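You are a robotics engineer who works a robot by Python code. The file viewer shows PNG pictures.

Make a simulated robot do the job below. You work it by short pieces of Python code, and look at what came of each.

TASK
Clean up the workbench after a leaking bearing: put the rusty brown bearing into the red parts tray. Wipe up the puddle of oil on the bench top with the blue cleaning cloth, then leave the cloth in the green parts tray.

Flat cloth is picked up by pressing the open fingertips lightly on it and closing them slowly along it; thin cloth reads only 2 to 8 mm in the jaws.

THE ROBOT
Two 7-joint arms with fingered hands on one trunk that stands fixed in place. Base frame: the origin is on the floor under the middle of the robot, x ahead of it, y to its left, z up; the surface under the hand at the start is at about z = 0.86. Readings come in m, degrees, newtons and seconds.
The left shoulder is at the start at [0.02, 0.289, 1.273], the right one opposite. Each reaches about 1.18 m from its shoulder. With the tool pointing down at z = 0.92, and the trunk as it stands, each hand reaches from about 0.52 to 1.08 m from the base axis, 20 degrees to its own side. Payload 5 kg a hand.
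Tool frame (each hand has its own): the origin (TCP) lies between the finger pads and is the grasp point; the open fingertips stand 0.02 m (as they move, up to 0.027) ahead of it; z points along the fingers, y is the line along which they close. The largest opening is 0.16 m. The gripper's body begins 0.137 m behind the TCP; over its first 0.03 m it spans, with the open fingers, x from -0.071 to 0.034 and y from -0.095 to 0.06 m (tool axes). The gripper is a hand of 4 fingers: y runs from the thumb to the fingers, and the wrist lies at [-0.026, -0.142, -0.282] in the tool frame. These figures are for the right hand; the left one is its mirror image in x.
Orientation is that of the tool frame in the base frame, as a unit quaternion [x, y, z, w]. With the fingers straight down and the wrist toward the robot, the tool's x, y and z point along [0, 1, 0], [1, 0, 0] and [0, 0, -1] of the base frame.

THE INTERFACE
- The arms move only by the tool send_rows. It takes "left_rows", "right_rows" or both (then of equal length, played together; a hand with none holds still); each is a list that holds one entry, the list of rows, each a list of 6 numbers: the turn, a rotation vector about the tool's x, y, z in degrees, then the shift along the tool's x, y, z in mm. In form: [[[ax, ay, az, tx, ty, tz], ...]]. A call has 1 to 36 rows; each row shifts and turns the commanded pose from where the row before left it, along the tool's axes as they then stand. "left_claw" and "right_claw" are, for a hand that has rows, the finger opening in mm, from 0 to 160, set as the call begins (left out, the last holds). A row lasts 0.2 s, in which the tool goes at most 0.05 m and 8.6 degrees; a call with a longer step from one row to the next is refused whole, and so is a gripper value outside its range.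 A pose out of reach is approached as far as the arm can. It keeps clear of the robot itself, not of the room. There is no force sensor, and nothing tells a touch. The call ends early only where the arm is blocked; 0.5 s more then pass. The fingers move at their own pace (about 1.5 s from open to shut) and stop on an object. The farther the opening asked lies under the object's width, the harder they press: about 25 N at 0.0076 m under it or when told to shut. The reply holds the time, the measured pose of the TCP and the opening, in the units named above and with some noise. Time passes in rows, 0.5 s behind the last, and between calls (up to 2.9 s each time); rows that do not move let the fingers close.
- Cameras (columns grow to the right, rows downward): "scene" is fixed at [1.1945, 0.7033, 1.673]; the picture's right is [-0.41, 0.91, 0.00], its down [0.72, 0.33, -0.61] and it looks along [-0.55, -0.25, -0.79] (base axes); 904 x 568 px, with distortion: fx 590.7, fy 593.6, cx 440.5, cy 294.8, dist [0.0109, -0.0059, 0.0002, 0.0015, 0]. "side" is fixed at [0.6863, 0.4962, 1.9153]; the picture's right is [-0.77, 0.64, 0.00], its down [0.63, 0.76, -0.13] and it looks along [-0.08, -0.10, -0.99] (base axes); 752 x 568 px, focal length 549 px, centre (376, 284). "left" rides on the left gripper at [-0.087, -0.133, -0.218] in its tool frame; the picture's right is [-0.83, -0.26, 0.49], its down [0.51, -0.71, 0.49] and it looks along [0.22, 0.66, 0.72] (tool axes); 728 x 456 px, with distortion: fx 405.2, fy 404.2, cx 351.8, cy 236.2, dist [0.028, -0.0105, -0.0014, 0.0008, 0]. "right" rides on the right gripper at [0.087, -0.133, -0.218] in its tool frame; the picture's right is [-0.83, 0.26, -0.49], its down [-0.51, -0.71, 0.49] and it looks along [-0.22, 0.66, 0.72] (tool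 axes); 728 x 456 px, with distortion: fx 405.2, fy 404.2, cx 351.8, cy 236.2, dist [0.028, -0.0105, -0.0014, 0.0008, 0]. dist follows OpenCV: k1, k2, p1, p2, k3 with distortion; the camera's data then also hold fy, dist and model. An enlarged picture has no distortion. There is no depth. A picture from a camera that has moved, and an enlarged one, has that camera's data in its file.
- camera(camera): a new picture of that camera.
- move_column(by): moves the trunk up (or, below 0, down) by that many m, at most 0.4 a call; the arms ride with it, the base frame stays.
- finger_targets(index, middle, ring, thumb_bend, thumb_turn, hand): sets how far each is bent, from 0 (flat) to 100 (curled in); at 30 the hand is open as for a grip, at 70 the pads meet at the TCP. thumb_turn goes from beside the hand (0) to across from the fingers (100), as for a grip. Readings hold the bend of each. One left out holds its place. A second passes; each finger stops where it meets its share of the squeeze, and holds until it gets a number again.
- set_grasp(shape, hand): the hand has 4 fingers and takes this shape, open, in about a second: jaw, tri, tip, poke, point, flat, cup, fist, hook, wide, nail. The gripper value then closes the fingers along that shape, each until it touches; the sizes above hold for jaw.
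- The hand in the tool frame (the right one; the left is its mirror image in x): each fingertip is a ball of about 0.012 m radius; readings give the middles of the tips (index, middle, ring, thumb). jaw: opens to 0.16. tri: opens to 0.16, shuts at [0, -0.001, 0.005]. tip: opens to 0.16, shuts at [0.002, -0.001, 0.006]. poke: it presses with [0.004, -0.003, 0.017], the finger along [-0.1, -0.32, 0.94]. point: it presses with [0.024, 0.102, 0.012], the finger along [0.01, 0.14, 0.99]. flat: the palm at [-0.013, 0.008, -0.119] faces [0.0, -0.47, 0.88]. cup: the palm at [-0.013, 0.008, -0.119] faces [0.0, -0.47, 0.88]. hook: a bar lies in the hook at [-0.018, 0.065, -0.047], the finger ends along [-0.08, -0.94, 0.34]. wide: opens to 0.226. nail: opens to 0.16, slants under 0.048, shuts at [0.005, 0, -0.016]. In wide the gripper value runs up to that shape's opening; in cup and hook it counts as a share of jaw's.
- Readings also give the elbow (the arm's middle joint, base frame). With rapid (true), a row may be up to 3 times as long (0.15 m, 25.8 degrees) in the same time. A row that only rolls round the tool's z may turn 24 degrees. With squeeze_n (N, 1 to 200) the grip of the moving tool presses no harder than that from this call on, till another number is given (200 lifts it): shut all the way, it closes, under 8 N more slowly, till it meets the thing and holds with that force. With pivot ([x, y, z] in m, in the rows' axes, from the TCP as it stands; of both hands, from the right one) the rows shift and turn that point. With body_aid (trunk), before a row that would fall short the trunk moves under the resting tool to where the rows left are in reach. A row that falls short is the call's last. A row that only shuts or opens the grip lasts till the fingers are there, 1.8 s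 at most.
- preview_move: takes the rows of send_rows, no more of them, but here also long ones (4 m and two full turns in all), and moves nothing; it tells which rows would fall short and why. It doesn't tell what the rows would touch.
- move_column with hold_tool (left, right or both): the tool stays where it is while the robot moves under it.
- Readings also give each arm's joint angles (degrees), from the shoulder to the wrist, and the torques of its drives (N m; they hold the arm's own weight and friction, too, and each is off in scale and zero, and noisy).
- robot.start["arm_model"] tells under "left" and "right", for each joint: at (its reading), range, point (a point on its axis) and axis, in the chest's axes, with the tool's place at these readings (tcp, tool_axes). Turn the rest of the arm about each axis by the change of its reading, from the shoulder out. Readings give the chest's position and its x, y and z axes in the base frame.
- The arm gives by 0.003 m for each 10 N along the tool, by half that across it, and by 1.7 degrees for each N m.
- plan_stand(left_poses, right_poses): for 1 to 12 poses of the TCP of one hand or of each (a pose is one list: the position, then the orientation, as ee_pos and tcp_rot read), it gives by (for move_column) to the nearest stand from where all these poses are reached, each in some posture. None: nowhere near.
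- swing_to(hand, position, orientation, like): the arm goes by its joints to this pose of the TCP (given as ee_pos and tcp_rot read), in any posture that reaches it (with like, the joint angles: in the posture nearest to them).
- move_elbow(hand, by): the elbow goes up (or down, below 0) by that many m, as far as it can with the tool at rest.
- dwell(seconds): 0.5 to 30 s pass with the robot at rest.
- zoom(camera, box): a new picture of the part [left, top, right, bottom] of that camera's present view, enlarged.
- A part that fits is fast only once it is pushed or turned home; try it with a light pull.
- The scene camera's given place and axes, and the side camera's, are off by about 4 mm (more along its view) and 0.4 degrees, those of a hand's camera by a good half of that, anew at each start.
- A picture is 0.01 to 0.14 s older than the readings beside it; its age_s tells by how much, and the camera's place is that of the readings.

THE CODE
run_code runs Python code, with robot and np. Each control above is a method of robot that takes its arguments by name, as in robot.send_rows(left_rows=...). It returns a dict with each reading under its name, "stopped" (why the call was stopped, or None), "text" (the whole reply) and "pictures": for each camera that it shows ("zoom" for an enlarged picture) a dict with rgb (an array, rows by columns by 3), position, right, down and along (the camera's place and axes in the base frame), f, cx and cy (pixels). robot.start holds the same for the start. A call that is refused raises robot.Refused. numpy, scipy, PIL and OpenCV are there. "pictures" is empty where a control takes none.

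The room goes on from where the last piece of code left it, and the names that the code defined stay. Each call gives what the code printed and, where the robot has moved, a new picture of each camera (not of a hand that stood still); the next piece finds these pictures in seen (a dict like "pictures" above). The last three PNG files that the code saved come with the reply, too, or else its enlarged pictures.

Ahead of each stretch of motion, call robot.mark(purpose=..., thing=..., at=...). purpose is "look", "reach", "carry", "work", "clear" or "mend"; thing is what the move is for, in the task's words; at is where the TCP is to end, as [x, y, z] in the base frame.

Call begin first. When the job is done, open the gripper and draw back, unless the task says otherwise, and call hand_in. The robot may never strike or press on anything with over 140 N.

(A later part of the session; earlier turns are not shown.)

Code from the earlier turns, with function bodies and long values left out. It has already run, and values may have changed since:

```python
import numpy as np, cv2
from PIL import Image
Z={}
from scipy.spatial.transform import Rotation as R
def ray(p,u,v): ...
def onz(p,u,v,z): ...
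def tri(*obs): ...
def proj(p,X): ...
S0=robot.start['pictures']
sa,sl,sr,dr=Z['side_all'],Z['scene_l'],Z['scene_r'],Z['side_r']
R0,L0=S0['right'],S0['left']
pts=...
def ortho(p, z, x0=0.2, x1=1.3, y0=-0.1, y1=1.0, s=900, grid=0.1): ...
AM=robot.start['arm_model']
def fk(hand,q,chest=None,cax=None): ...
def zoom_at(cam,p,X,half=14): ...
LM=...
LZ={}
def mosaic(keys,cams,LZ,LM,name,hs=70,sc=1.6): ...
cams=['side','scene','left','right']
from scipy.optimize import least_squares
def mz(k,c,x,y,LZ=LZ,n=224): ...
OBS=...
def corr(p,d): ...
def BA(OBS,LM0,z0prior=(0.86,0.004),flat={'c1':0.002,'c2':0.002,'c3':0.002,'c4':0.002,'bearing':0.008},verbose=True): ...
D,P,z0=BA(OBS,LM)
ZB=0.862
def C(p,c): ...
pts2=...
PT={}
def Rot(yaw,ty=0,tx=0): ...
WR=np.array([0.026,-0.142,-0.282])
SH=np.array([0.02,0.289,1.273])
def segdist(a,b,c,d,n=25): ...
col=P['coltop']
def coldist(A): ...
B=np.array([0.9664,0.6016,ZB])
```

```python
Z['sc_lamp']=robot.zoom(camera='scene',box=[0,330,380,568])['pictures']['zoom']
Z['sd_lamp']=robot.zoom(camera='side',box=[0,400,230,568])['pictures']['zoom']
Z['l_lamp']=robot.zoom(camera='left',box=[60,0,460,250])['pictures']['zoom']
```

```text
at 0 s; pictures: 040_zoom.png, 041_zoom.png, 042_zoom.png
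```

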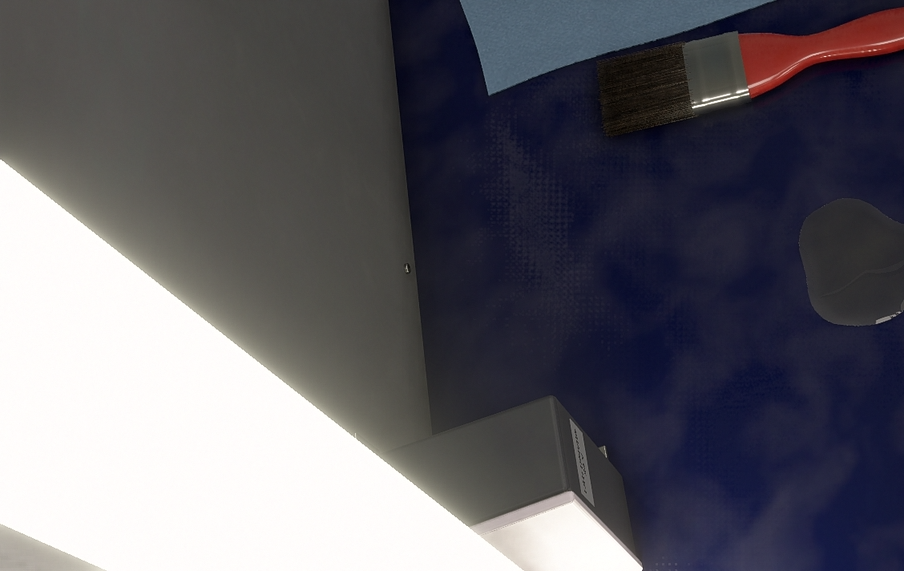

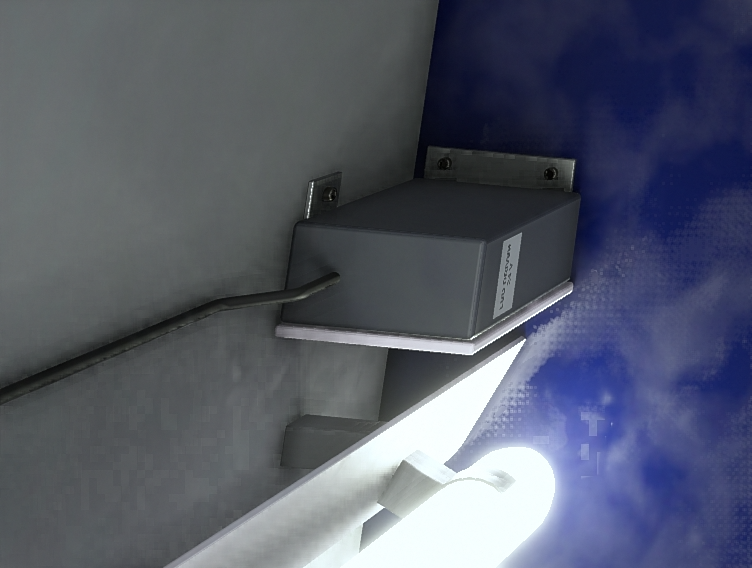

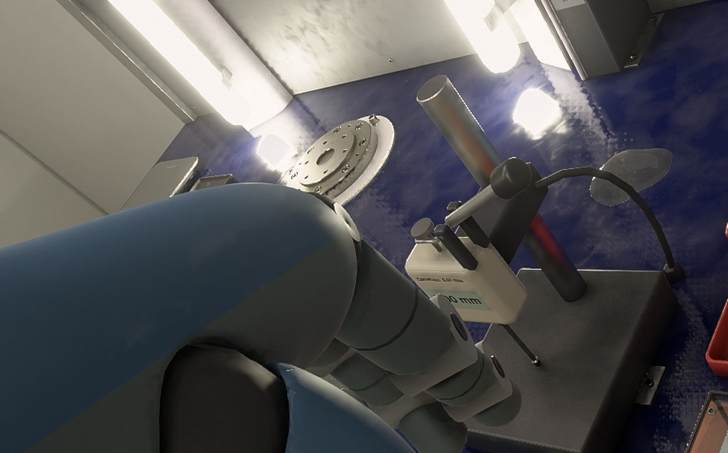

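```python
a,b,c=C(Z['sd_lamp'],'side'),C(Z['sc_lamp'],'scene'),C(Z['l_lamp'],'left')
print('tube end',tri((a,518,485),(c,500,50)))
print('box top corner',tri((a,485,240),(b,553,397)))
print('box top corner2',tri((a,474,346),(b,572,493)))
print('reflector foot',tri((a,525,338),(c,541,63)))
print('wall',onz(a,438,0,ZB),onz(a,414,178,ZB),onz(b,390,0,ZB),onz(b,431,430,ZB),onz(C(sl,'scene'),2,240,ZB),onz(C(sa,'side'),178,95,ZB))
def Q(T): return R.from_matrix(T).as_quat()
for yaw,ty,tx in[(70,-8,6),(70,-8,-6),(60,-5,5),(60,-5,-5)]:
    T=Rot(yaw,ty,tx);print(yaw,ty,tx,T@WR)
for yaw,ty,tx in[(20,0,0),(42,0,0),(50,0,0),(60,0,0),(72,-10,0),(80,-10,0),(84,-15,0),(92,-15,0)]:
    T=Rot(yaw,ty,tx);tcp=B+[0,0,0.009]-T@[0,0,-0.016];w=tcp+T@WR
    r=robot.plan_stand(left_poses=[list(tcp)+list(Q(T))])
    print(yaw,ty,tx,w,np.linalg.norm((w-SH)[:2]).round(3),np.linalg.norm(w-SH).round(3),r['text'])
```

```text
tube end (array([1.1758, 0.4964, 0.9242]), [0.0002, 0.0002])
box top corner (array([1.0845, 0.3934, 0.9932]), [0.0, 0.0])
box top corner2 (array([1.1176, 0.4304, 0.9969]), [0.0003, 0.0003])
reflector foot (array([1.1389, 0.4514, 0.9004]), [0.0129, 0.0129])
wall [1.0812 0.2545 0.862 ] [1.1514 0.3258 0.862 ] [0.8849 0.0619 0.862 ] [1.1079 0.2814 0.862 ] [0.831  0.0085 0.862 ] [0.8655 0.044  0.862 ]
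70 -8 6 [-0.101  -0.0821  0.2888]
70 -8 -6 [-0.1173 -0.139   0.2594]
60 -5 5 [-0.103  -0.0755  0.2899]
60 -5 -5 [-0.1257 -0.1191  0.2653]
20 0 0 [0.8241 0.5775 1.137 ] 0.854 0.865 by: None
42 0 0 [0.8435 0.5259 1.137 ] 0.857 0.868 by: None
50 0 0 [0.8552 0.5095 1.137 ] 0.864 0.874 by: None
60 0 0 [0.8729 0.4916 1.137 ] 0.877 0.887 by: None
72 -10 0 [0.8542 0.4887 1.1284] 0.858 0.87 by: None
80 -10 0 [0.871  0.4742 1.1284] 0.871 0.883 by: None
84 -15 0 [0.8581 0.4702 1.1212] 0.857 0.871 by: None
92 -15 0 [0.8775 0.4564 1.1212] 0.874 0.887 by: None
at 0 s; pictures: scene, side
```

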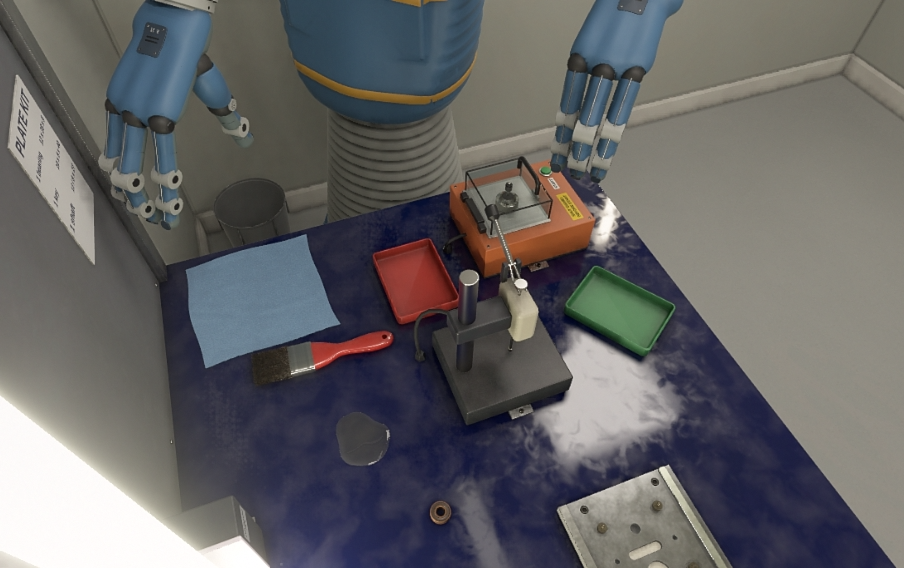

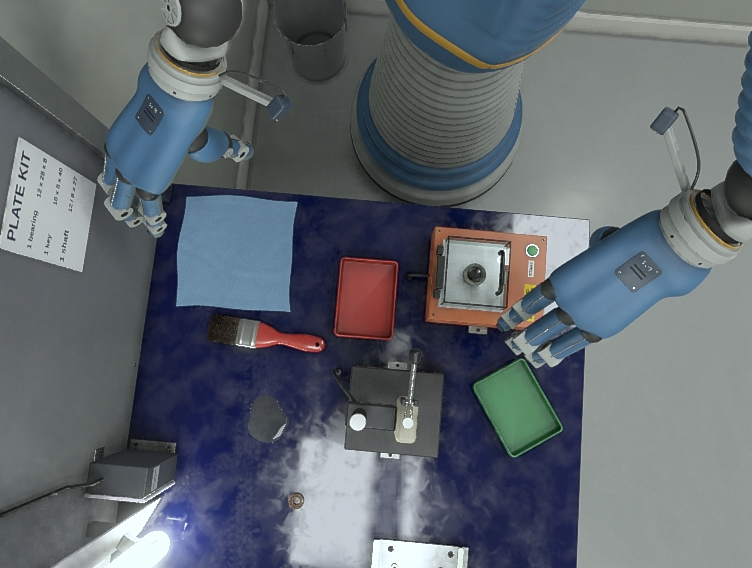

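```python
for yaw,ty,tx in[(20,0,0),(70,-8,-6),(16,25,0)]:
    T=Rot(yaw,ty,tx)
    for back in (0,0.01,0.02,0.03,0.04,0.06):
        tcp=B+[0,0,0.009]-T@[0,0,-0.016]-back*np.array([0.949,0.315,0]);w=tcp+T@WR
        r=robot.plan_stand(left_poses=[list(tcp)+list(Q(T))])
        print(yaw,ty,tx,back,w,np.linalg.norm((w-SH)[:2]).round(3),np.linalg.norm(w-SH).round(3),r['text'])
```

```text
20 0 0 0 [0.8241 0.5775 1.137 ] 0.854 0.865 by: None
20 0 0 0.01 [0.8146 0.5743 1.137 ] 0.844 0.855 by: None
20 0 0 0.02 [0.8051 0.5712 1.137 ] 0.834 0.845 by: None
20 0 0 0.03 [0.7956 0.568  1.137 ] 0.824 0.835 by: None
20 0 0 0.04 [0.7861 0.5649 1.137 ] 0.814 0.826 by: -0.1
20 0 0 0.06 [0.7671 0.5586 1.137 ] 0.794 0.806 by: -0.1
70 -8 -6 0 [0.8517 0.4635 1.1147] 0.85 0.864 by: None
70 -8 -6 0.01 [0.8422 0.4603 1.1147] 0.84 0.855 by: None
70 -8 -6 0.02 [0.8328 0.4572 1.1147] 0.83 0.845 by: None
70 -8 -6 0.03 [0.8233 0.454  1.1147] 0.82 0.835 by: None
70 -8 -6 0.04 [0.8138 0.4509 1.1147] 0.81 0.825 by: -0.1
70 -8 -6 0.06 [0.7948 0.4446 1.1147] 0.79 0.806 by: -0.1
16 25 0 0 [0.8544 0.477  1.1231] 0.855 0.868 by: None
16 25 0 0.01 [0.8449 0.4739 1.1231] 0.845 0.859 by: None
16 25 0 0.02 [0.8354 0.4707 1.1231] 0.835 0.849 by: None
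16 25 0 0.03 [0.8259 0.4676 1.1231] 0.825 0.839 by: None
16 25 0 0.04 [0.8164 0.4644 1.1231] 0.816 0.829 by: -0.1
16 25 0 0.06 [0.7975 0.4581 1.1231] 0.796 0.81 by: -0.1
at 0 s; pictures: scene, side
```

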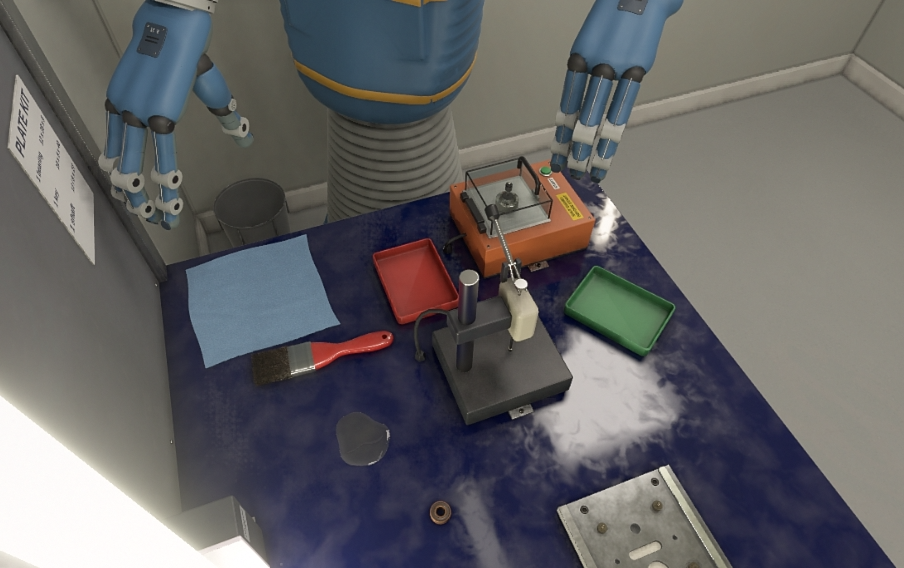

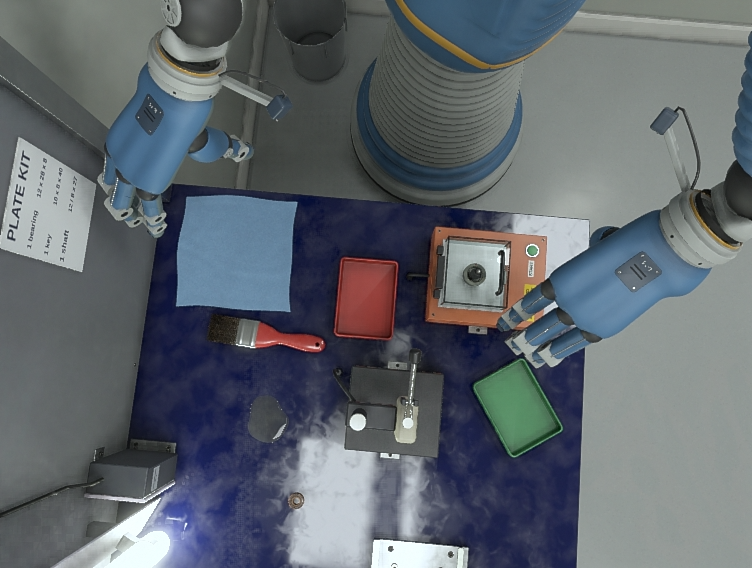

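```python
from scipy.spatial.transform import Slerp
from scipy.interpolate import CubicSpline, PchipInterpolator
CMD={h:[np.array(robot.start[h+'_ee_pos']),R.from_quat(robot.start[h+'_tcp_rot']).as_matrix()] for h in('left','right')}
def to_rows(poses,start):
    p,T=start;rows=[]
    for p2,T2 in poses:
        rv=np.degrees(R.from_matrix(T.T@T2).as_rotvec());t=T.T@(np.array(p2)-p)*1000
        rows.append([float(x) for x in list(rv)+list(t)]);p,T=np.array(p2),T2
    return rows
def line(a,b,n,ease=False):
    s=np.arange(1,n+1)/n
    if ease:s=(1-np.cos(np.pi*s))/2
    sl=Slerp([0,1],R.from_matrix([a[1],b[1]]))
    return [(a[0]+(np.array(b[0])-a[0])*u,sl(min(u,1)).as_matrix()) for u in s]
T=Rot(70,-8,-6);tcp=B+[0,0,0.009]-T@[0,0,-0.016]
w1=(np.array([0.75,0.45,1.15]),Rot(40))
w2=(tcp-np.array([0.949,0.315,0])*0.06,T)
poses=[w1,w2]+line(w2,(tcp+np.array([0.949,0.315,0])*0.01,T),14)
r=robot.preview_move(left_rows=[to_rows(poses,CMD['left'])]);print(r['text']);print({k:v for k,v in r.items() if k not in('pictures','text')})
```

```text
left hand would fall short: row 2, 3, 4, 5, 6, 7, 8, 9, 10, 11, 12, 13, 14, 15, 16 (row 2: joint 2, 7 at its end (1 is at the shoulder); short by 0.304 m and 27.0 degrees; the last pose is in reach with the trunk moved by -0.05 m; with body_aid the robot looks for a place from which the rows are in reach)
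left fingertips at the last pose, as now bent (base frame): [[1.019, 0.685, 0.865], [0.991, 0.696, 0.86], [0.964, 0.707, 0.862], [0.947, 0.516, 0.846]]
{'stopped': None, 'left hand would fall short': 'row 2, 3, 4, 5, 6, 7, 8, 9, 10, 11, 12, 13, 14, 15, 16 (row 2: joint 2, 7 at its end (1 is at the shoulder); short by 0.304 m and 27.0 degrees; the last pose is in reach with the trunk moved by -0.05 m; with body_aid the robot looks for a place from which the rows are in reach)', 'left fingertips at the last pose, as now bent (base frame)': [[1.019, 0.685, 0.865], [0.991, 0.696, 0.86], [0.964, 0.707, 0.862], [0.947, 0.516, 0.846]]}
at 0 s; pictures: scene, side
```

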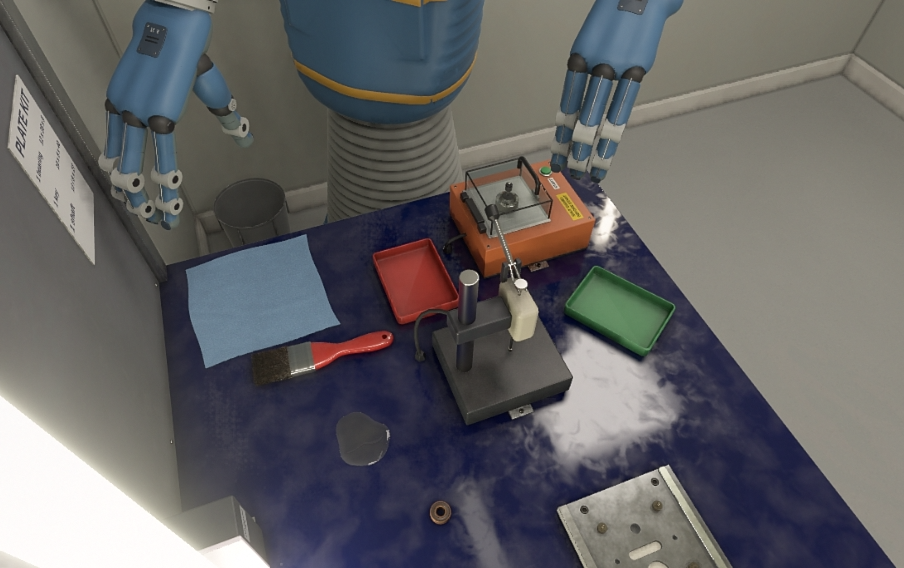

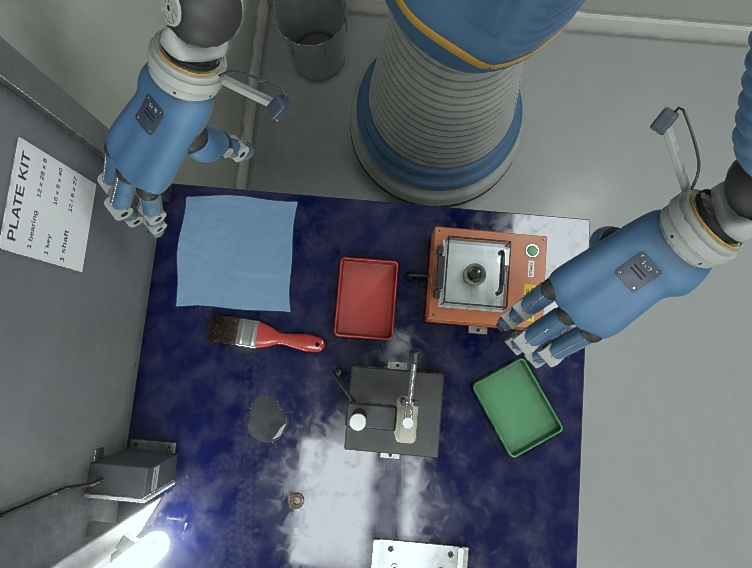

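```python
LO={h:np.array(AM[h]['range'])[:,0] for h in AM};HI={h:np.array(AM[h]['range'])[:,1] for h in AM}
OFF={h:np.array(robot.start[h+'_ee_pos'])-fk(h,robot.start[h+'_joint angles'])[0] for h in AM}
CH0=np.array(robot.start['chest position'])
def ik_step(h,q,p,T,dz=0,it=30,damp=0.01,W=None):
    q=np.array(q,float)
    for _ in range(it):
        tcp,Tc,Pj,A=fk(h,q,CH0+[0,0,dz]);tcp=tcp+OFF[h]
        e=np.r_[p-tcp,0.3*R.from_matrix(T@Tc.T).as_rotvec()]
        if np.linalg.norm(e)<2e-4:break
        J=np.vstack([np.cross(A,tcp-OFF[h]-Pj).T,0.3*A.T])
        act=np.ones(7)
        for k in range(3):
            Ja=J*act;dq=Ja.T@np.linalg.solve(Ja@Ja.T+damp**2*np.eye(6),e);dq=np.degrees(dq)
            bad=((q+dq>HI[h])|(q+dq<LO[h]))&(act>0)
            if not bad.any():break
            act[bad]=0
        m=np.abs(dq).max()
        if m>10:dq*=10/m
        q=np.clip(q+dq,LO[h],HI[h])
    return q,np.linalg.norm(e)
def track(h,q,poses,dz=0,show=1):
    out=[]
    for i,(p,T) in enumerate(poses):
        q,e=ik_step(h,q,np.array(p),T,dz);Pj=fk(h,q,CH0+[0,0,dz])[2]+OFF[h];out.append((q,e,Pj))
        if show and (i%show==0 or i==len(poses)-1):print(i,np.round(p,3),q.round(0),'err %.4f'%e,'elb',Pj[3].round(2),'col %.3f'%coldist(Pj[5]+(Pj[3]-Pj[5])*np.linspace(0,1,60)[:,None]))
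    return out
q0=np.array(robot.start['left_joint angles'])
for yaw,ty,tx in[(70,-8,-6),(45,0,-12),(25,20,-5),(16,30,0)]:
    T=Rot(yaw,ty,tx);tcp=B+[0,0,0.009]-T@[0,0,-0.016]
    w1=(np.array([0.75,0.45,1.15]),Rot(yaw/2,ty/2,tx/2))
    print(yaw,ty,tx)
    o=track('left',q0,line(CMD['left'],w1,10)+line(w1,(tcp,T),10),dz=-0.1,show=3)
```

```text
70 -8 -6
0 [0.45  0.575 1.106] [ 161.  -10.  -61.  124. -109.   53.   83.] err 0.0000 elb [0.19 0.25 1.58] col 0.525
3 [0.55  0.533 1.121] [ 154.  -18.  -56.  119. -102.   49.  102.] err 0.0000 elb [0.24 0.18 1.55] col 0.454
6 [0.65  0.492 1.135] [ 153.  -21.  -46.  110. -110.   39.  131.] err 0.0000 elb [0.25 0.16 1.53] col 0.401
9 [0.75 0.45 1.15] [ 147.  -23.  -42.   95. -128.   36.  166.] err 0.0000 elb [0.28 0.14 1.51] col 0.375
12 [0.816 0.496 1.062] [ 130.  -22.  -50.   89. -116.   33.  170.] err 0.0118 elb [0.37 0.15 1.42] col 0.259
15 [0.881 0.541 0.973] [110. -22. -65.  82. -94.  34. 170.] err 0.0407 elb [0.43 0.15 1.3 ] col 0.145
18 [0.947 0.587 0.885] [103. -15. -59.  75. -86.  19. 170.] err 0.0841 elb [0.46 0.2  1.25] col 0.057
19 [0.969 0.602 0.855] [103. -11. -51.  72. -86.  11. 170.] err 0.0980 elb [0.47 0.23 1.25] col 0.049
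45 0 -12
0 [0.45  0.575 1.106] [ 161.   -9.  -61.  124. -109.   53.   82.] err 0.0000 elb [0.19 0.25 1.59] col 0.525
3 [0.55  0.533 1.121] [ 155.  -17.  -55.  119. -102.   49.   96.] err 0.0000 elb [0.23 0.19 1.56] col 0.455
6 [0.65  0.492 1.135] [ 151.  -21.  -48.  111. -103.   42.  115.] err 0.0000 elb [0.25 0.15 1.53] col 0.401
9 [0.75 0.45 1.15] [ 148.  -21.  -41.   98. -117.   34.  143.] err 0.0000 elb [0.27 0.15 1.51] col 0.372
12 [0.816 0.496 1.062] [ 136.  -18.  -41.   91. -113.   25.  147.] err 0.0000 elb [0.35 0.18 1.46] col 0.258
15 [0.881 0.542 0.973] [ 121.  -15.  -47.   79. -113.   21.  159.] err 0.0000 elb [0.42 0.2  1.37] col 0.148
18 [0.947 0.589 0.885] [ 91. -16. -82.  63. -86.  35. 170.] err 0.0190 elb [0.47 0.2  1.17] col 0.064
19 [0.969 0.604 0.855] [ 89. -14. -82.  59. -83.  32. 170.] err 0.0343 elb [0.47 0.22 1.15] col 0.045
25 20 -5
0 [0.45  0.575 1.106] [ 161.  -10.  -61.  124. -110.   53.   81.] err 0.0002 elb [0.19 0.25 1.58] col 0.523
3 [0.55  0.533 1.121] [ 155.  -18.  -54.  118. -104.   50.   94.] err 0.0000 elb [0.23 0.18 1.55] col 0.451
6 [0.65  0.492 1.135] [ 150.  -22.  -49.  108. -107.   44.  112.] err 0.0000 elb [0.26 0.15 1.52] col 0.399
9 [0.75 0.45 1.15] [ 146.  -22.  -42.   94. -123.   37.  137.] err 0.0000 elb [0.28 0.14 1.5 ] col 0.376
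12 [0.815 0.497 1.062] [ 133.  -19.  -44.   86. -122.   30.  141.] err 0.0000 elb [0.36 0.17 1.45] col 0.264
15 [0.879 0.544 0.974] [ 118.  -15.  -49.   72. -124.   28.  150.] err 0.0000 elb [0.43 0.2  1.35] col 0.159
18 [0.944 0.591 0.885] [ 101.   -8.  -60.   50. -128.   32.  168.] err 0.0001 elb [0.47 0.26 1.23] col 0.087
19 [0.965 0.607 0.856] [  86.   -5.  -92.   38. -101.   44.  171.] err 0.0000 elb [0.48 0.28 1.14] col 0.083
16 30 0
0 [0.45  0.575 1.106] [ 161.  -10.  -61.  124. -110.   53.   81.] err 0.0001 elb [0.19 0.25 1.58] col 0.523
3 [0.55  0.533 1.121] [ 155.  -19.  -54.  118. -105.   50.   93.] err 0.0000 elb [0.23 0.18 1.55] col 0.449
6 [0.65  0.492 1.135] [ 152.  -21.  -45.  107. -114.   40.  113.] err 0.0000 elb [0.25 0.15 1.53] col 0.398
9 [0.75 0.45 1.15] [ 147.  -21.  -38.   92. -132.   36.  139.] err 0.0000 elb [0.28 0.15 1.51] col 0.379
12 [0.814 0.498 1.062] [ 134.  -18.  -41.   83. -133.   30.  142.] err 0.0000 elb [0.36 0.18 1.45] col 0.269
15 [0.879 0.546 0.974] [ 118.  -15.  -48.   69. -135.   29.  151.] err 0.0000 elb [0.43 0.2  1.35] col 0.168
18 [0.943 0.593 0.886] [ 100.   -7.  -59.   45. -139.   35.  167.] err 0.0001 elb [0.47 0.26 1.22] col 0.110
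19 [0.964 0.609 0.857] [  89.   -3.  -81.   30. -121.   43.  171.] err 0.0001 elb [0.48 0.3  1.15] col 0.103
at 0 s; pictures: none, as the robot has not moved
```

```python
def wp_path(start,wps,ns):
    out=[];a=start
    for b,n in zip(wps,ns):
        out+=line(a,b,n);a=b
    return out
TG=Rot(62,-8,-6);pg=B+[0,0,0.009]-TG@[-0.005,0,-0.016]
print(pg,pg+TG@WR,np.linalg.norm(pg+TG@WR-SH))
pre=(pg+[-0.01,-0.015,0.09],TG)
tests={
'early yaw':[(np.array([0.50,0.62,1.18]),Rot(75,0,0)),(np.array([0.85,0.60,1.18]),Rot(70,-5,-5)),pre,(pg,TG)],
'early yaw2':[(np.array([0.55,0.59,1.18]),Rot(70,0,10)),(np.array([0.85,0.58,1.18]),Rot(70,-5,-5)),pre,(pg,TG)],
'early yaw3':[(np.array([0.55,0.55,1.15]),Rot(80,0,0)),(np.array([0.85,0.58,1.18]),Rot(75,-5,-5)),pre,(pg,TG)],
'early yaw4':[(np.array([0.55,0.59,1.18]),Rot(70,0,-15)),(np.array([0.85,0.58,1.18]),Rot(70,-5,-15)),pre,(pg,TG)],
}
for k,w in tests.items():
    poses=wp_path(CMD['left'],w,[10,8,6,4])
    r=robot.preview_move(left_rows=[to_rows(poses,CMD['left'])]);print(k,r['text'].split('\n')[0])
    o=track('left',q0,poses,show=3)
```

```text
[0.9648 0.6044 0.8545] [0.8293 0.4831 1.114 ] 0.847267843646738
early yaw left hand would fall short: row 13, 14, 15, 16, 17, 18, 21, 23 (row 13: joint 2, 7 at its end (1 is at the shoulder); short by 0.033 m and 1.0 degrees; another posture of the arm reaches the last pose; with body_aid the robot looks for a place from which the rows are in reach)
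0 [0.425 0.592 1.109] [159.  -2. -59. 132. -96.  44.  66.] err 0.0000 elb [0.21 0.31 1.68] col 0.548
3 [0.45  0.601 1.133] [155. -12. -58. 132. -91.  36.  90.] err 0.0000 elb [0.23 0.23 1.66] col 0.530
6 [0.475 0.611 1.156] [ 146.  -23.  -61.  128. -102.   32.  130.] err 0.0000 elb [0.28 0.15 1.61] col 0.503
9 [0.5  0.62 1.18] [ 142.  -23.  -63.  123. -115.   31.  160.] err 0.0421 elb [0.3  0.15 1.59] col 0.487
12 [0.631 0.612 1.18 ] [ 134.  -23.  -62.  112. -104.   32.  160.] err 0.0632 elb [0.34 0.15 1.55] col 0.414
15 [0.762 0.605 1.18 ] [126. -23. -63. 101. -94.  31. 160.] err 0.0873 elb [0.38 0.15 1.5 ] col 0.346
18 [0.867 0.598 1.141] [118. -22. -62.  92. -85.  25. 160.] err 0.0994 elb [0.41 0.15 1.45] col 0.266
21 [0.92  0.593 1.023] [112. -14. -50.  81. -85.  13. 160.] err 0.0800 elb [0.44 0.21 1.41] col 0.146
24 [0.957 0.593 0.922] [104.  -8. -44.  70. -85.   7. 160.] err 0.0709 elb [0.47 0.25 1.35] col 0.060
27 [0.965 0.604 0.855] [ 99.  -5. -41.  64. -85.   3. 160.] err 0.0690 elb [0.47 0.28 1.31] col 0.040
early yaw2 left hand would fall short: row 12, 13, 14, 15, 16, 17, 18, 21, 23, 27 (row 12: joint 2, 7 at its end (1 is at the shoulder); short by 0.003 m and 0.0 degrees; another posture of the arm reaches the last pose; with body_aid the robot looks for a place from which the rows are in reach)
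0 [0.43  0.589 1.109] [158.  -2. -58. 131. -97.  44.  69.] err 0.0000 elb [0.21 0.31 1.68] col 0.541
3 [0.47  0.589 1.133] [151. -12. -58. 127. -99.  40. 100.] err 0.0000 elb [0.26 0.22 1.65] col 0.509
6 [0.51  0.59  1.156] [ 141.  -22.  -63.  120. -110.   43.  139.] err 0.0001 elb [0.31 0.15 1.59] col 0.478
9 [0.55 0.59 1.18] [ 131.  -23.  -72.  108. -119.   55.  169.] err 0.0244 elb [0.36 0.15 1.54] col 0.456
12 [0.662 0.586 1.18 ] [  90.  -23. -117.  100.  -85.   85.  169.] err 0.0343 elb [0.45 0.15 1.28] col 0.400
15 [0.775 0.582 1.18 ] [103. -23. -96.  89. -88.  65. 169.] err 0.0806 elb [0.44 0.15 1.37] col 0.364
18 [0.867 0.582 1.141] [115. -23. -67.  89. -91.  33. 169.] err 0.0898 elb [0.42 0.15 1.43] col 0.276
21 [0.92  0.586 1.023] [107. -18. -60.  81. -85.  23. 169.] err 0.0754 elb [0.45 0.18 1.38] col 0.156
24 [0.957 0.593 0.922] [ 99. -12. -56.  69. -85.  16. 169.] err 0.0678 elb [0.47 0.23 1.32] col 0.058
27 [0.965 0.604 0.855] [ 94.  -8. -52.  63. -85.  12. 169.] err 0.0674 elb [0.48 0.26 1.28] col 0.032
early yaw3 left hand would fall short: row 10, 11, 12, 13, 14, 15, 16, 17, 18, 20, 22, 25, 27, 28 (row 10: joint 2, 7 at its end (1 is at the shoulder); short by 0.009 m and 5.0 degrees; another posture of the arm reaches the last pose; with body_aid the robot looks for a place from which the rows are in reach)
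0 [0.43  0.585 1.106] [158.  -2. -58. 132. -94.  43.  66.] err 0.0000 elb [0.21 0.3  1.68] col 0.541
3 [0.47  0.573 1.121] [154. -15. -53. 133. -87.  32.  94.] err 0.0001 elb [0.24 0.2  1.65] col 0.506
6 [0.51  0.562 1.135] [ 154.  -22.  -44.  128. -121.   19.  156.] err 0.0000 elb [0.24 0.15 1.64] col 0.466
9 [0.55 0.55 1.15] [153. -22. -39. 131. -98.   7. 156.] err 0.0860 elb [0.25 0.15 1.63] col 0.448
12 [0.662 0.561 1.161] [144. -22. -43. 119. -98.  12. 156.] err 0.1010 elb [0.3  0.15 1.6 ] col 0.393
15 [0.775 0.572 1.172] [137. -22. -46. 107. -98.  14. 156.] err 0.1238 elb [0.34 0.15 1.56] col 0.349
18 [0.867 0.582 1.141] [129. -22. -47.  97. -98.  12. 156.] err 0.1403 elb [0.37 0.15 1.52] col 0.296
21 [0.92  0.586 1.023] [115. -22. -50.  88. -88.  10. 156.] err 0.1154 elb [0.42 0.15 1.43] col 0.192
24 [0.957 0.593 0.922] [107.  16.   5.  47. -63. -38.  93.] err 0.0000 elb [0.45 0.41 1.36] col 0.104
27 [0.965 0.604 0.855] [ 97.  16.   7.  37. -61. -37.  91.] err 0.0000 elb [0.46 0.41 1.29] col 0.063
early yaw4 every row is in reach
0 [0.43  0.589 1.109] [159.  -2. -58. 133. -93.  43.  63.] err 0.0000 elb [0.2  0.31 1.68] col 0.546
3 [0.47  0.589 1.133] [157. -13. -53. 136. -75.  32.  75.] err 0.0000 elb [0.22 0.22 1.67] col 0.524
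6 [0.51  0.59  1.156] [156. -21. -44. 133. -68.  13.  96.] err 0.0000 elb [0.22 0.15 1.65] col 0.489
9 [0.55 0.59 1.18] [160. -16. -27. 124. -61. -21. 108.] err 0.0001 elb [0.2  0.19 1.67] col 0.448
12 [0.662 0.586 1.18 ] [153.  -9. -23. 108. -56. -29. 105.] err 0.0000 elb [0.26 0.23 1.65] col 0.385
15 [0.775 0.582 1.18 ] [144.  -4. -18.  89. -52. -37. 100.] err 0.0000 elb [0.32 0.27 1.61] col 0.343
18 [0.867 0.582 1.141] [132.   1. -15.  72. -50. -41.  96.] err 0.0000 elb [0.38 0.31 1.54] col 0.293
21 [0.92  0.586 1.023] [120.   7. -11.  61. -50. -36.  94.] err 0.0000 elb [0.43 0.35 1.46] col 0.186
24 [0.957 0.593 0.922] [107.  11.  -6.  47. -48. -34.  88.] err 0.0000 elb [0.46 0.38 1.36] col 0.104
27 [0.965 0.604 0.855] [ 98.  12.  -4.  37. -47. -34.  87.] err 0.0000 elb [0.47 0.39 1.29] col 0.065
at 0 s; pictures: scene, side
```

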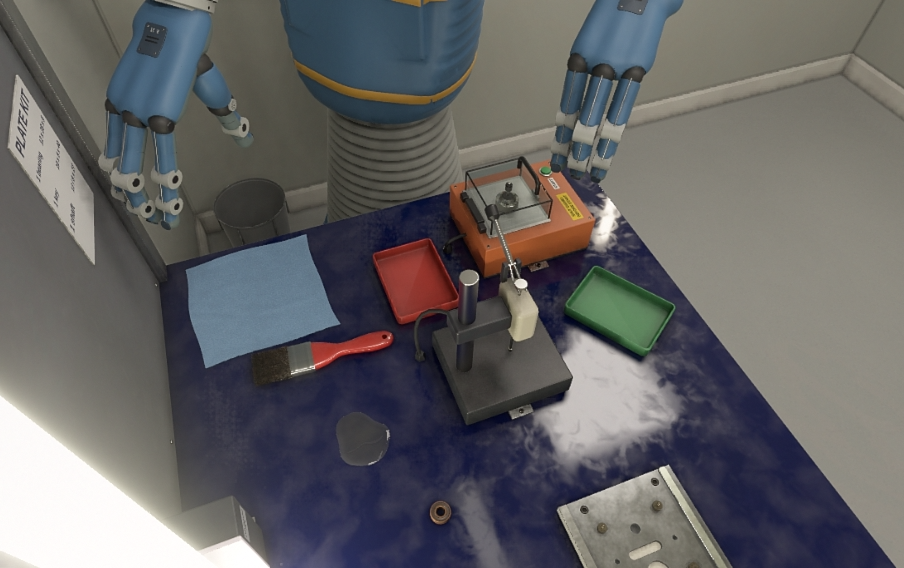

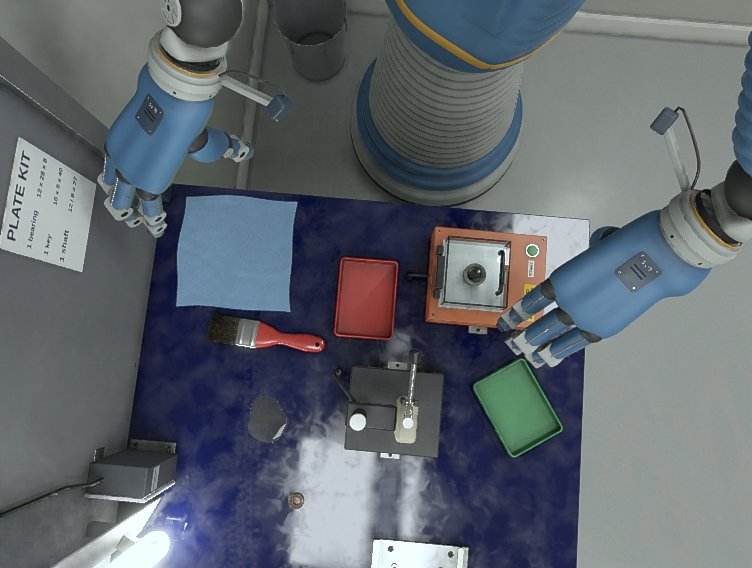

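```python
robot.mark(purpose='reach',thing='rusty brown bearing',at=[0.965,0.604,0.856])
r=robot.set_grasp(shape='nail',hand='left');print(r['text'])
Z['nail_sc']=robot.zoom(camera='scene',box=[480,0,760,220])['pictures']['zoom']
```

```text
clock: 0.9
left_ee_pos: [0.416, 0.5889, 1.1011]
left_tcp_rot: [0.706, 0.708, -0.001, -0.001]
left_grip_width: 0.16
left_shape: nail
left_bend: [30.0, 90.0, 94.0, 30.0, 97.0]
left_fingertips: [[-0.0017, 0.0924, 0.004], [0.0153, -0.0053, -0.0662], [0.0458, -0.0108, -0.083], [0.0001, -0.0933, 0.0033]]
left_joint angles: [159.7, 1.8, -59.1, 130.9, -98.8, 46.3, 60.0]
left_joint torques: [33.79, -14.96, -2.95, -19.55, 2.27, 1.76, 0.17]
left_elbow: [0.1902, 0.3306, 1.6886]
right_ee_pos: [0.7331, 0.114, 1.0864]
right_tcp_rot: [0.707, 0.707, -0.001, 0.0]
right_grip_width: 0.1599
right_shape: jaw
right_bend: [30.0, 30.0, 30.0, 30.0, 97.0]
right_fingertips: [[0.0108, 0.091, 0.0051], [-0.0185, 0.0918, 0.005], [-0.0478, 0.0933, 0.0003], [-0.0005, -0.0927, 0.0036]]
right_joint angles: [124.7, 0.2, 57.6, 85.0, 90.2, 57.4, -94.5]
right_joint torques: [45.33, 3.24, 17.52, -15.51, -3.25, -0.12, 0.27]
right_elbow: [0.3991, -0.2606, 1.5112]
trunk travel left (down, up): [-0.275, 0.415]
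chest position: [0.0082, 0.0037, 1.272]
chest axes: [[1.0, 0.0, -0.0064], [0.0, 1.0, -0.0031], [0.0064, 0.0031, 1.0]]
at 1 s; pictures: scene, side, 079_zoom.png
```

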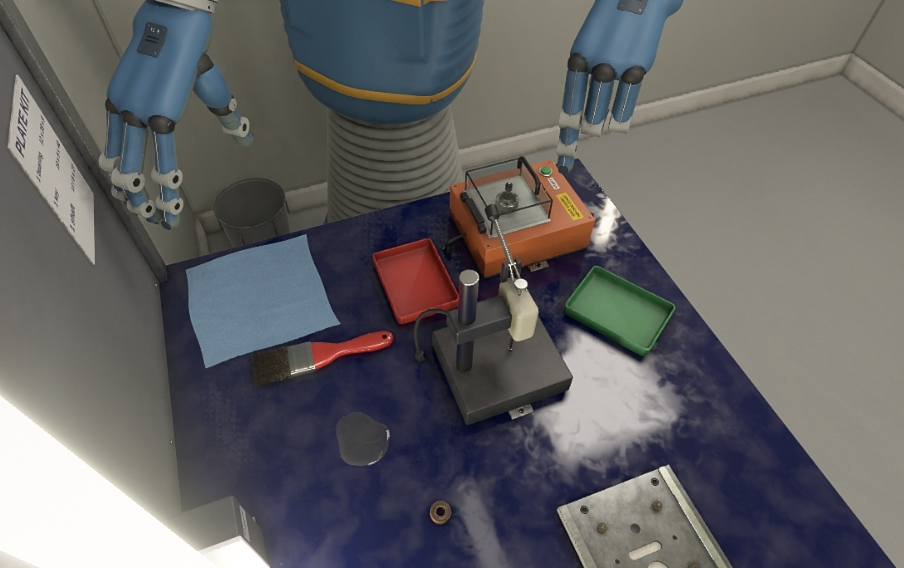

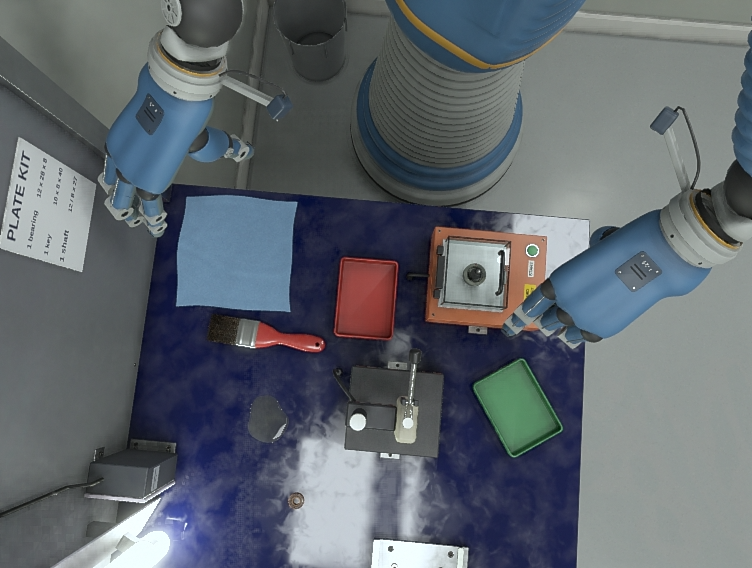

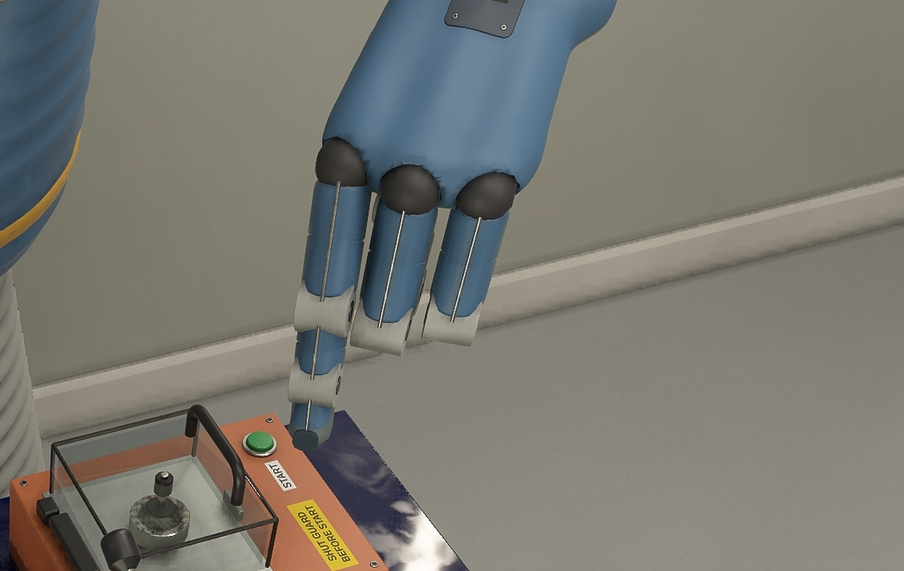

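```python
Z['nail_sd']=robot.zoom(camera='side',box=[480,270,620,380])['pictures']['zoom']
Z['nail_l']=robot.zoom(camera='left',box=[150,60,550,456])['pictures']['zoom']
NP=np.array([-0.005,0,-0.016])
for dz in(0,-0.05,-0.1):
  for tx in(0,-3,-5,-7,-9):
    s=''
    for ty in(0,-5,-10,-15,-20,-25):
        best=None
        for yaw in range(20,120):
            T=Rot(yaw,ty,tx);tcp=B+[0,0,0.010]-T@NP;w=tcp+T@WR;sh=SH+[0,0,dz]
            if np.linalg.norm(w-sh)<0.857:
                d=coldist(w+(sh-w)*np.linspace(0,0.4,60)[:,None])
                if best is None or d>best[0]:best=(d,yaw)
        s+=' ty%d:%s'%(ty,'%.3f@%d'%best if best else '-')
    print(dz,'tx',tx,s)
```

```text
0 tx 0  ty0:- ty-5:0.032@45 ty-10:0.048@64 ty-15:0.066@78 ty-20:0.082@88 ty-25:0.100@97
0 tx -3  ty0:0.044@45 ty-5:0.053@57 ty-10:0.066@69 ty-15:0.079@79 ty-20:0.094@88 ty-25:0.109@95
0 tx -5  ty0:0.059@51 ty-5:0.066@61 ty-10:0.077@71 ty-15:0.089@80 ty-20:0.103@88 ty-25:0.115@94
0 tx -7  ty0:0.071@55 ty-5:0.076@63 ty-10:0.086@72 ty-15:0.097@80 ty-20:0.109@87 ty-25:0.121@93
0 tx -9  ty0:0.080@57 ty-5:0.087@65 ty-10:0.096@73 ty-15:0.105@80 ty-20:0.115@86 ty-25:0.126@92
-0.05 tx 0  ty0:0.034@38 ty-5:0.044@55 ty-10:0.059@70 ty-15:0.075@82 ty-20:0.091@92 ty-25:0.108@100
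-0.05 tx -3  ty0:0.055@51 ty-5:0.065@63 ty-10:0.075@73 ty-15:0.088@83 ty-20:0.104@92 ty-25:0.118@99
-0.05 tx -5  ty0:0.069@56 ty-5:0.075@65 ty-10:0.086@75 ty-15:0.096@83 ty-20:0.110@91 ty-25:0.124@98
-0.05 tx -7  ty0:0.080@59 ty-5:0.085@67 ty-10:0.095@76 ty-15:0.106@84 ty-20:0.116@90 ty-25:0.130@97
-0.05 tx -9  ty0:0.089@61 ty-5:0.096@69 ty-10:0.103@76 ty-15:0.114@84 ty-20:0.124@90 ty-25:0.133@95
-0.1 tx 0  ty0:0.039@44 ty-5:0.050@59 ty-10:0.065@73 ty-15:0.081@85 ty-20:0.098@95 ty-25:0.114@103
-0.1 tx -3  ty0:0.060@54 ty-5:0.069@65 ty-10:0.081@76 ty-15:0.095@86 ty-20:0.108@94 ty-25:0.122@101
-0.1 tx -5  ty0:0.072@58 ty-5:0.081@68 ty-10:0.090@77 ty-15:0.103@86 ty-20:0.114@93 ty-25:0.128@100
-0.1 tx -7  ty0:0.084@61 ty-5:0.091@70 ty-10:0.100@78 ty-15:0.111@86 ty-20:0.122@93 ty-25:0.134@99
-0.1 tx -9  ty0:0.096@64 ty-5:0.100@71 ty-10:0.109@79 ty-15:0.119@86 ty-20:0.128@92 ty-25:0.140@98
at 1 s; pictures: 081_zoom.png, 082_zoom.png
```

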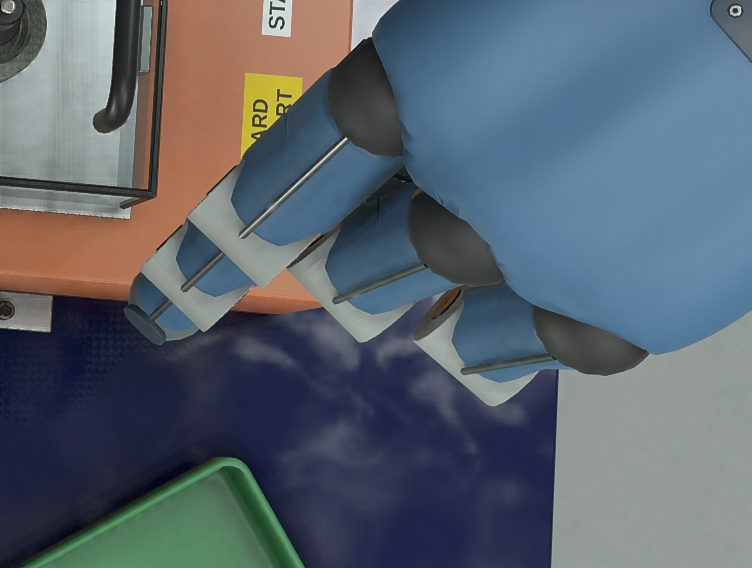

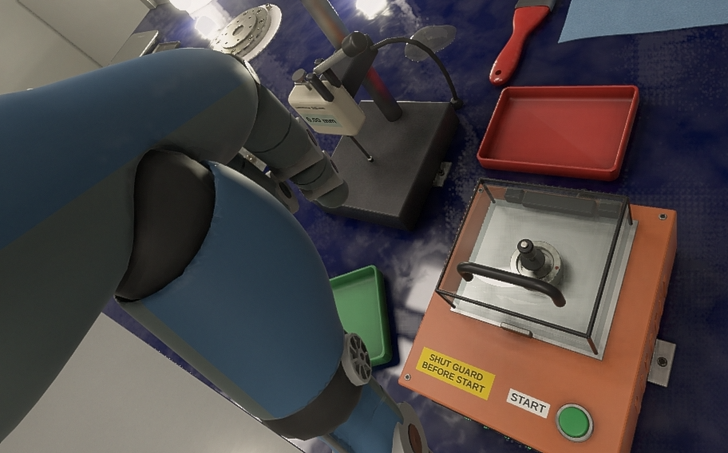

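```python
def pose(r,h='left'): return np.array(r[h+'_ee_pos']),R.from_quat(r[h+'_tcp_rot']).as_matrix()
p_,T_=pose(r);a,b=C(Z['nail_sd'],'side'),C(Z['nail_sc'],'scene')
for k,u1,u2 in[('idx tendon pip',(242,236),(323,302)),('idx tendon dip',(184,289),(314,379)),('nail',(145,324),(305,439)),('mid tendon',(335,301),(381,328)),('ring tendon',(464,371),(452,322)),('ring corner',(495,405),(473,345)),('mid corner',(362,342),(402,355))]:
    X,e=tri((a,*u1),(b,*u2));print(k,T_.T@(X-p_),e)
```

```text
idx tendon pip [-0.0075  0.0806 -0.073 ] [0.0004, 0.0004]
idx tendon dip [-0.002   0.0926 -0.0332] [0.0006, 0.0006]
nail [0.0018 0.1004 0.0013] [0.0, 0.0]
mid tendon [ 0.0234  0.0696 -0.0584] [0.0006, 0.0006]
ring tendon [ 0.0576  0.0579 -0.0648] [0.0002, 0.0002]
ring corner [ 0.0717  0.0543 -0.0521] [0.0003, 0.0003]
mid corner [ 0.038   0.068  -0.0445] [0.0001, 0.0001]
at 1 s; pictures: none, as the robot has not moved
```

```python
def seg(a,b,r,n=5): return [list(np.array(a)+(np.array(b)-np.array(a))*u)+[r] for u in np.linspace(0,1,n)]
def hand_spheres(op=0.04,jaw=False):
    y=op/2+0.012
    s=seg([0,-y,-0.008],[0,-max(0.07,y),-0.08],0.018)+seg([0,-max(0.07,y),-0.08],[0,-0.06,-0.14],0.03)
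    for x in([-0.01,0.019,0.05] if jaw else [-0.005]):
        s+=seg([x,y,-0.008],[x,max(0.06,y),-0.07],0.017)+seg([x,max(0.06,y),-0.07],[x,0.03,-0.13],0.018)
    s+=[[0.02,0.05,-0.055,0.022],[0.055,0.04,-0.06,0.022]]+seg([0.02,0.01,-0.125],WR,0.052,7)+[[-0.09,-0.143,-0.229,0.025]]+seg([-0.09,-0.143,-0.229],[0,-0.11,-0.24],0.012)
    return np.array(s)
def d_cyl(A,c,r,top): return np.hypot(np.maximum(np.linalg.norm(A[:,:2]-np.array(c[:2]),axis=1)-r,0),np.maximum(A[:,2]-top,0))
def d_seg(A,a,b,r):
    a,b=np.array(a),np.array(b);v=b-a;t=np.clip((A-a)@v/(v@v),0,1)[:,None];return np.linalg.norm(A-a-t*v,axis=1)-r
def d_box(A,c,half,top,ang=45):
    u=np.array([np.cos(np.radians(ang)),np.sin(np.radians(ang))]);v=np.array([-u[1],u[0]]);d=A[:,:2]-np.array(c)
    return np.sqrt(np.maximum(abs(d@u)-half[0],0)**2+np.maximum(abs(d@v)-half[1],0)**2+np.maximum(A[:,2]-top,0)**2)
OB={'column':lambda A:d_cyl(A,col,0.017,1.112),'lever':lambda A:d_seg(A,[0.713,0.602,1.06],[0.635,0.524,1.105],0.015),
'head':lambda A:d_box(A,[0.735,0.585],[0.04,0.065],1.05),'base':lambda A:d_box(A,[0.72,0.59],[0.08,0.085],0.91),
'cable':lambda A:d_cyl(A,[0.765,0.49],0.03,1.02),'orange':lambda A:d_box(A,[0.435,0.52],[0.085,0.11],0.945),'guard':lambda A:d_box(A,[0.445,0.495],[0.06,0.07],1.02),
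'lamp':lambda A:d_cyl(A,[1.175,0.49],0.05,1.8),'box':lambda A:d_box(A,[1.13,0.385],[0.03,0.05],1.0),
'panel':lambda A:np.where(A[:,0]+A[:,1]>0.74,(0.80-(A[:,0]-A[:,1]))/1.414,np.hypot(np.maximum((0.80-(A[:,0]-A[:,1]))/1.414,0),(0.74-A[:,0]-A[:,1])/1.414)),'wall':lambda A:(0.93-(A[:,0]-A[:,1]))/1.414}
def clear(poses,out,HS,mirror=False):
    res={}
    for i,((p,T),(q,e,Pj)) in enumerate(zip(poses,out)):
        H=HS.copy()
        if mirror:H[:,0]*=-1
        A=np.vstack([H[:,:3]@T.T+p,Pj[5]+(Pj[3]-Pj[5])*np.linspace(0,1,25)[:,None]]);rr=np.r_[H[:,3],np.linspace(0.046,0.065,25)]
        for k,f in OB.items():
            d=f(A)-rr;j=d.argmin()
            if k not in res or d[j]<res[k][0]:res[k]=(round(float(d[j]),3),i,'arm' if j>=len(H) else int(j))
    print({k:v for k,v in res.items() if v[0]<0.1})
def spl(ts,vals):
    vals=np.array(vals,float);cs=CubicSpline(ts,vals,bc_type='clamped');out=[]
    for t in range(1,int(ts[-1])+1):
        v=cs(t);out.append((v[:3],Rot(*v[3:6])))
    return out
def steps(rows):
    a=np.array(rows);return np.linalg.norm(a[:,:3],axis=1).max().round(1),np.linalg.norm(a[:,3:],axis=1).max().round(1)
TG=Rot(78,-15,-3);pg=B+[0,0,0.010]-TG@NP;print(pg,pg+TG@WR,np.linalg.norm(pg+TG@WR-SH))
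pre=pg+[-0.004,-0.006,0.065]
LP=spl([0,6,12,20,25,32],[[*CMD['left'][0],0,0,0],[0.46,0.59,1.145,29,0,-10],[0.565,0.585,1.18,64,-3,-17],[0.81,0.565,1.165,77,-11,-12],[0.92,0.58,1.05,78,-14,-6],[*pre,78,-15,-3]])
RP=spl([0,6,11,17],[[*CMD['right'][0],0,0,0],[0.645,0.085,1.092,0,0,0],[0.53,-0.025,1.10,0,0,0],[0.45,-0.13,1.10,0,0,0]]);RP+=[RP[-1]]*(len(LP)-len(RP))
lr,rr_=to_rows(LP,CMD['left']),to_rows(RP,CMD['right']);print(steps(lr),steps(rr_))
full=LP+line(LP[-1],(pg,TG),4)
o=track('left',q0,full,show=3);clear(full,o,hand_spheres())
o=track('right',robot.start['right_joint angles'],RP[:17],show=4);clear(RP[:17],o,hand_spheres(0.16,True),True)
print(robot.preview_move(left_rows=[to_rows(full,CMD['left'])],right_rows=[to_rows(RP+[RP[-1]]*4,CMD['right'])])['text'])
```

```text
[0.9659 0.6026 0.8553] [0.8394 0.4694 1.1134] 0.8540377564607176
(np.float64(7.3), np.float64(32.8)) (np.float64(0.1), np.float64(34.1))
0 [0.418 0.589 1.103] [160.   1. -59. 131. -98.  46.  61.] err 0.0000 elb [0.2  0.33 1.68] col 0.552
3 [0.438 0.59  1.126] [162.  -4. -57. 136. -84.  40.  63.] err 0.0000 elb [0.19 0.29 1.69] col 0.558
6 [0.473 0.59  1.153] [159. -16. -52. 140. -61.  31.  71.] err 0.0000 elb [0.21 0.19 1.67] col 0.538
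9 [0.521 0.589 1.171] [158. -23. -40. 135. -34.  10.  70.] err 0.0000 elb [0.21 0.14 1.65] col 0.491
12 [0.592 0.582 1.184] [159. -15. -26. 123. 108.  19. -59.] err 0.0000 elb [0.21 0.19 1.66] col 0.435
15 [0.684 0.572 1.192] [153.  -8. -19. 106. 120.  34. -65.] err 0.0000 elb [0.26 0.24 1.65] col 0.389
18 [0.78  0.565 1.177] [144.  -3. -15.  89. 126.  41. -69.] err 0.0000 elb [0.32 0.28 1.61] col 0.347
21 [0.862 0.569 1.127] [133.   3. -11.  74. 129.  43. -72.] err 0.0000 elb [0.38 0.32 1.55] col 0.289
24 [0.92 0.58 1.05] [121.   7.  -8.  59. 131.  43. -75.] err 0.0000 elb [0.43 0.35 1.47] col 0.216
27 [0.951 0.59  0.972] [111.  10.  -6.  48. 132.  43. -77.] err 0.0000 elb [0.45 0.37 1.39] col 0.150
30 [0.961 0.596 0.924] [104.  11.  -4.  42. 133.  42. -78.] err 0.0002 elb [0.46 0.38 1.34] col 0.116
33 [0.964 0.6   0.888] [100.  11.  -4.  38. 133.  42. -78.] err 0.0000 elb [0.47 0.38 1.31] col 0.094
35 [0.966 0.603 0.855] [ 96.  12.  -3.  33. 134.  42. -78.] err 0.0000 elb [0.47 0.38 1.28] col 0.080
{'column': (0.031, 35, 'arm'), 'lever': (0.054, 14, 0), 'head': (0.021, 35, 25), 'base': (0.053, 35, 22), 'cable': (0.035, 35, 26), 'guard': (0.074, 0, 10)}
0 [0.73  0.113 1.087] [125.   0.  58.  85.  90.  58. -94.] err 0.0000 elb [ 0.41 -0.26  1.51] col 0.543
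4 [0.667 0.097 1.09 ] [130.   3.  58.  97.  89.  58. -86.] err 0.0000 elb [ 0.38 -0.28  1.54] col 0.580
8 [0.575 0.026 1.097] [138.  12.  58. 117.  85.  59. -76.] err 0.0000 elb [ 0.34 -0.35  1.58] col 0.680
12 [ 0.49  -0.075  1.101] [145.  25.  55. 136.  82.  60. -72.] err 0.0000 elb [ 0.28 -0.45  1.6 ] col 0.803
16 [ 0.45 -0.13  1.1 ] [150.  32.  52. 144.  82.  60. -73.] err 0.0029 elb [ 0.24 -0.5   1.6 ] col 0.864
{'panel': (0.011, 0, 35), 'wall': (0.064, 15, 'arm')}
left hand would fall short: row 12 (row 12: joint 2 at its end (1 is at the shoulder); short by 0.019 m and 4.0 degrees; another posture of the arm reaches the last pose; with body_aid the robot looks for a place from which the rows are in reach)
left fingertips at the last pose, as now bent (base frame): [[0.985, 0.69, 0.861], [0.931, 0.599, 0.919], [0.898, 0.599, 0.929], [0.947, 0.509, 0.852]]
right fingertips at the last pose, as now bent (base frame): [[0.54, -0.12, 1.096], [0.541, -0.15, 1.095], [0.542, -0.179, 1.101], [0.356, -0.131, 1.098]]
at 1 s; pictures: scene, side
```

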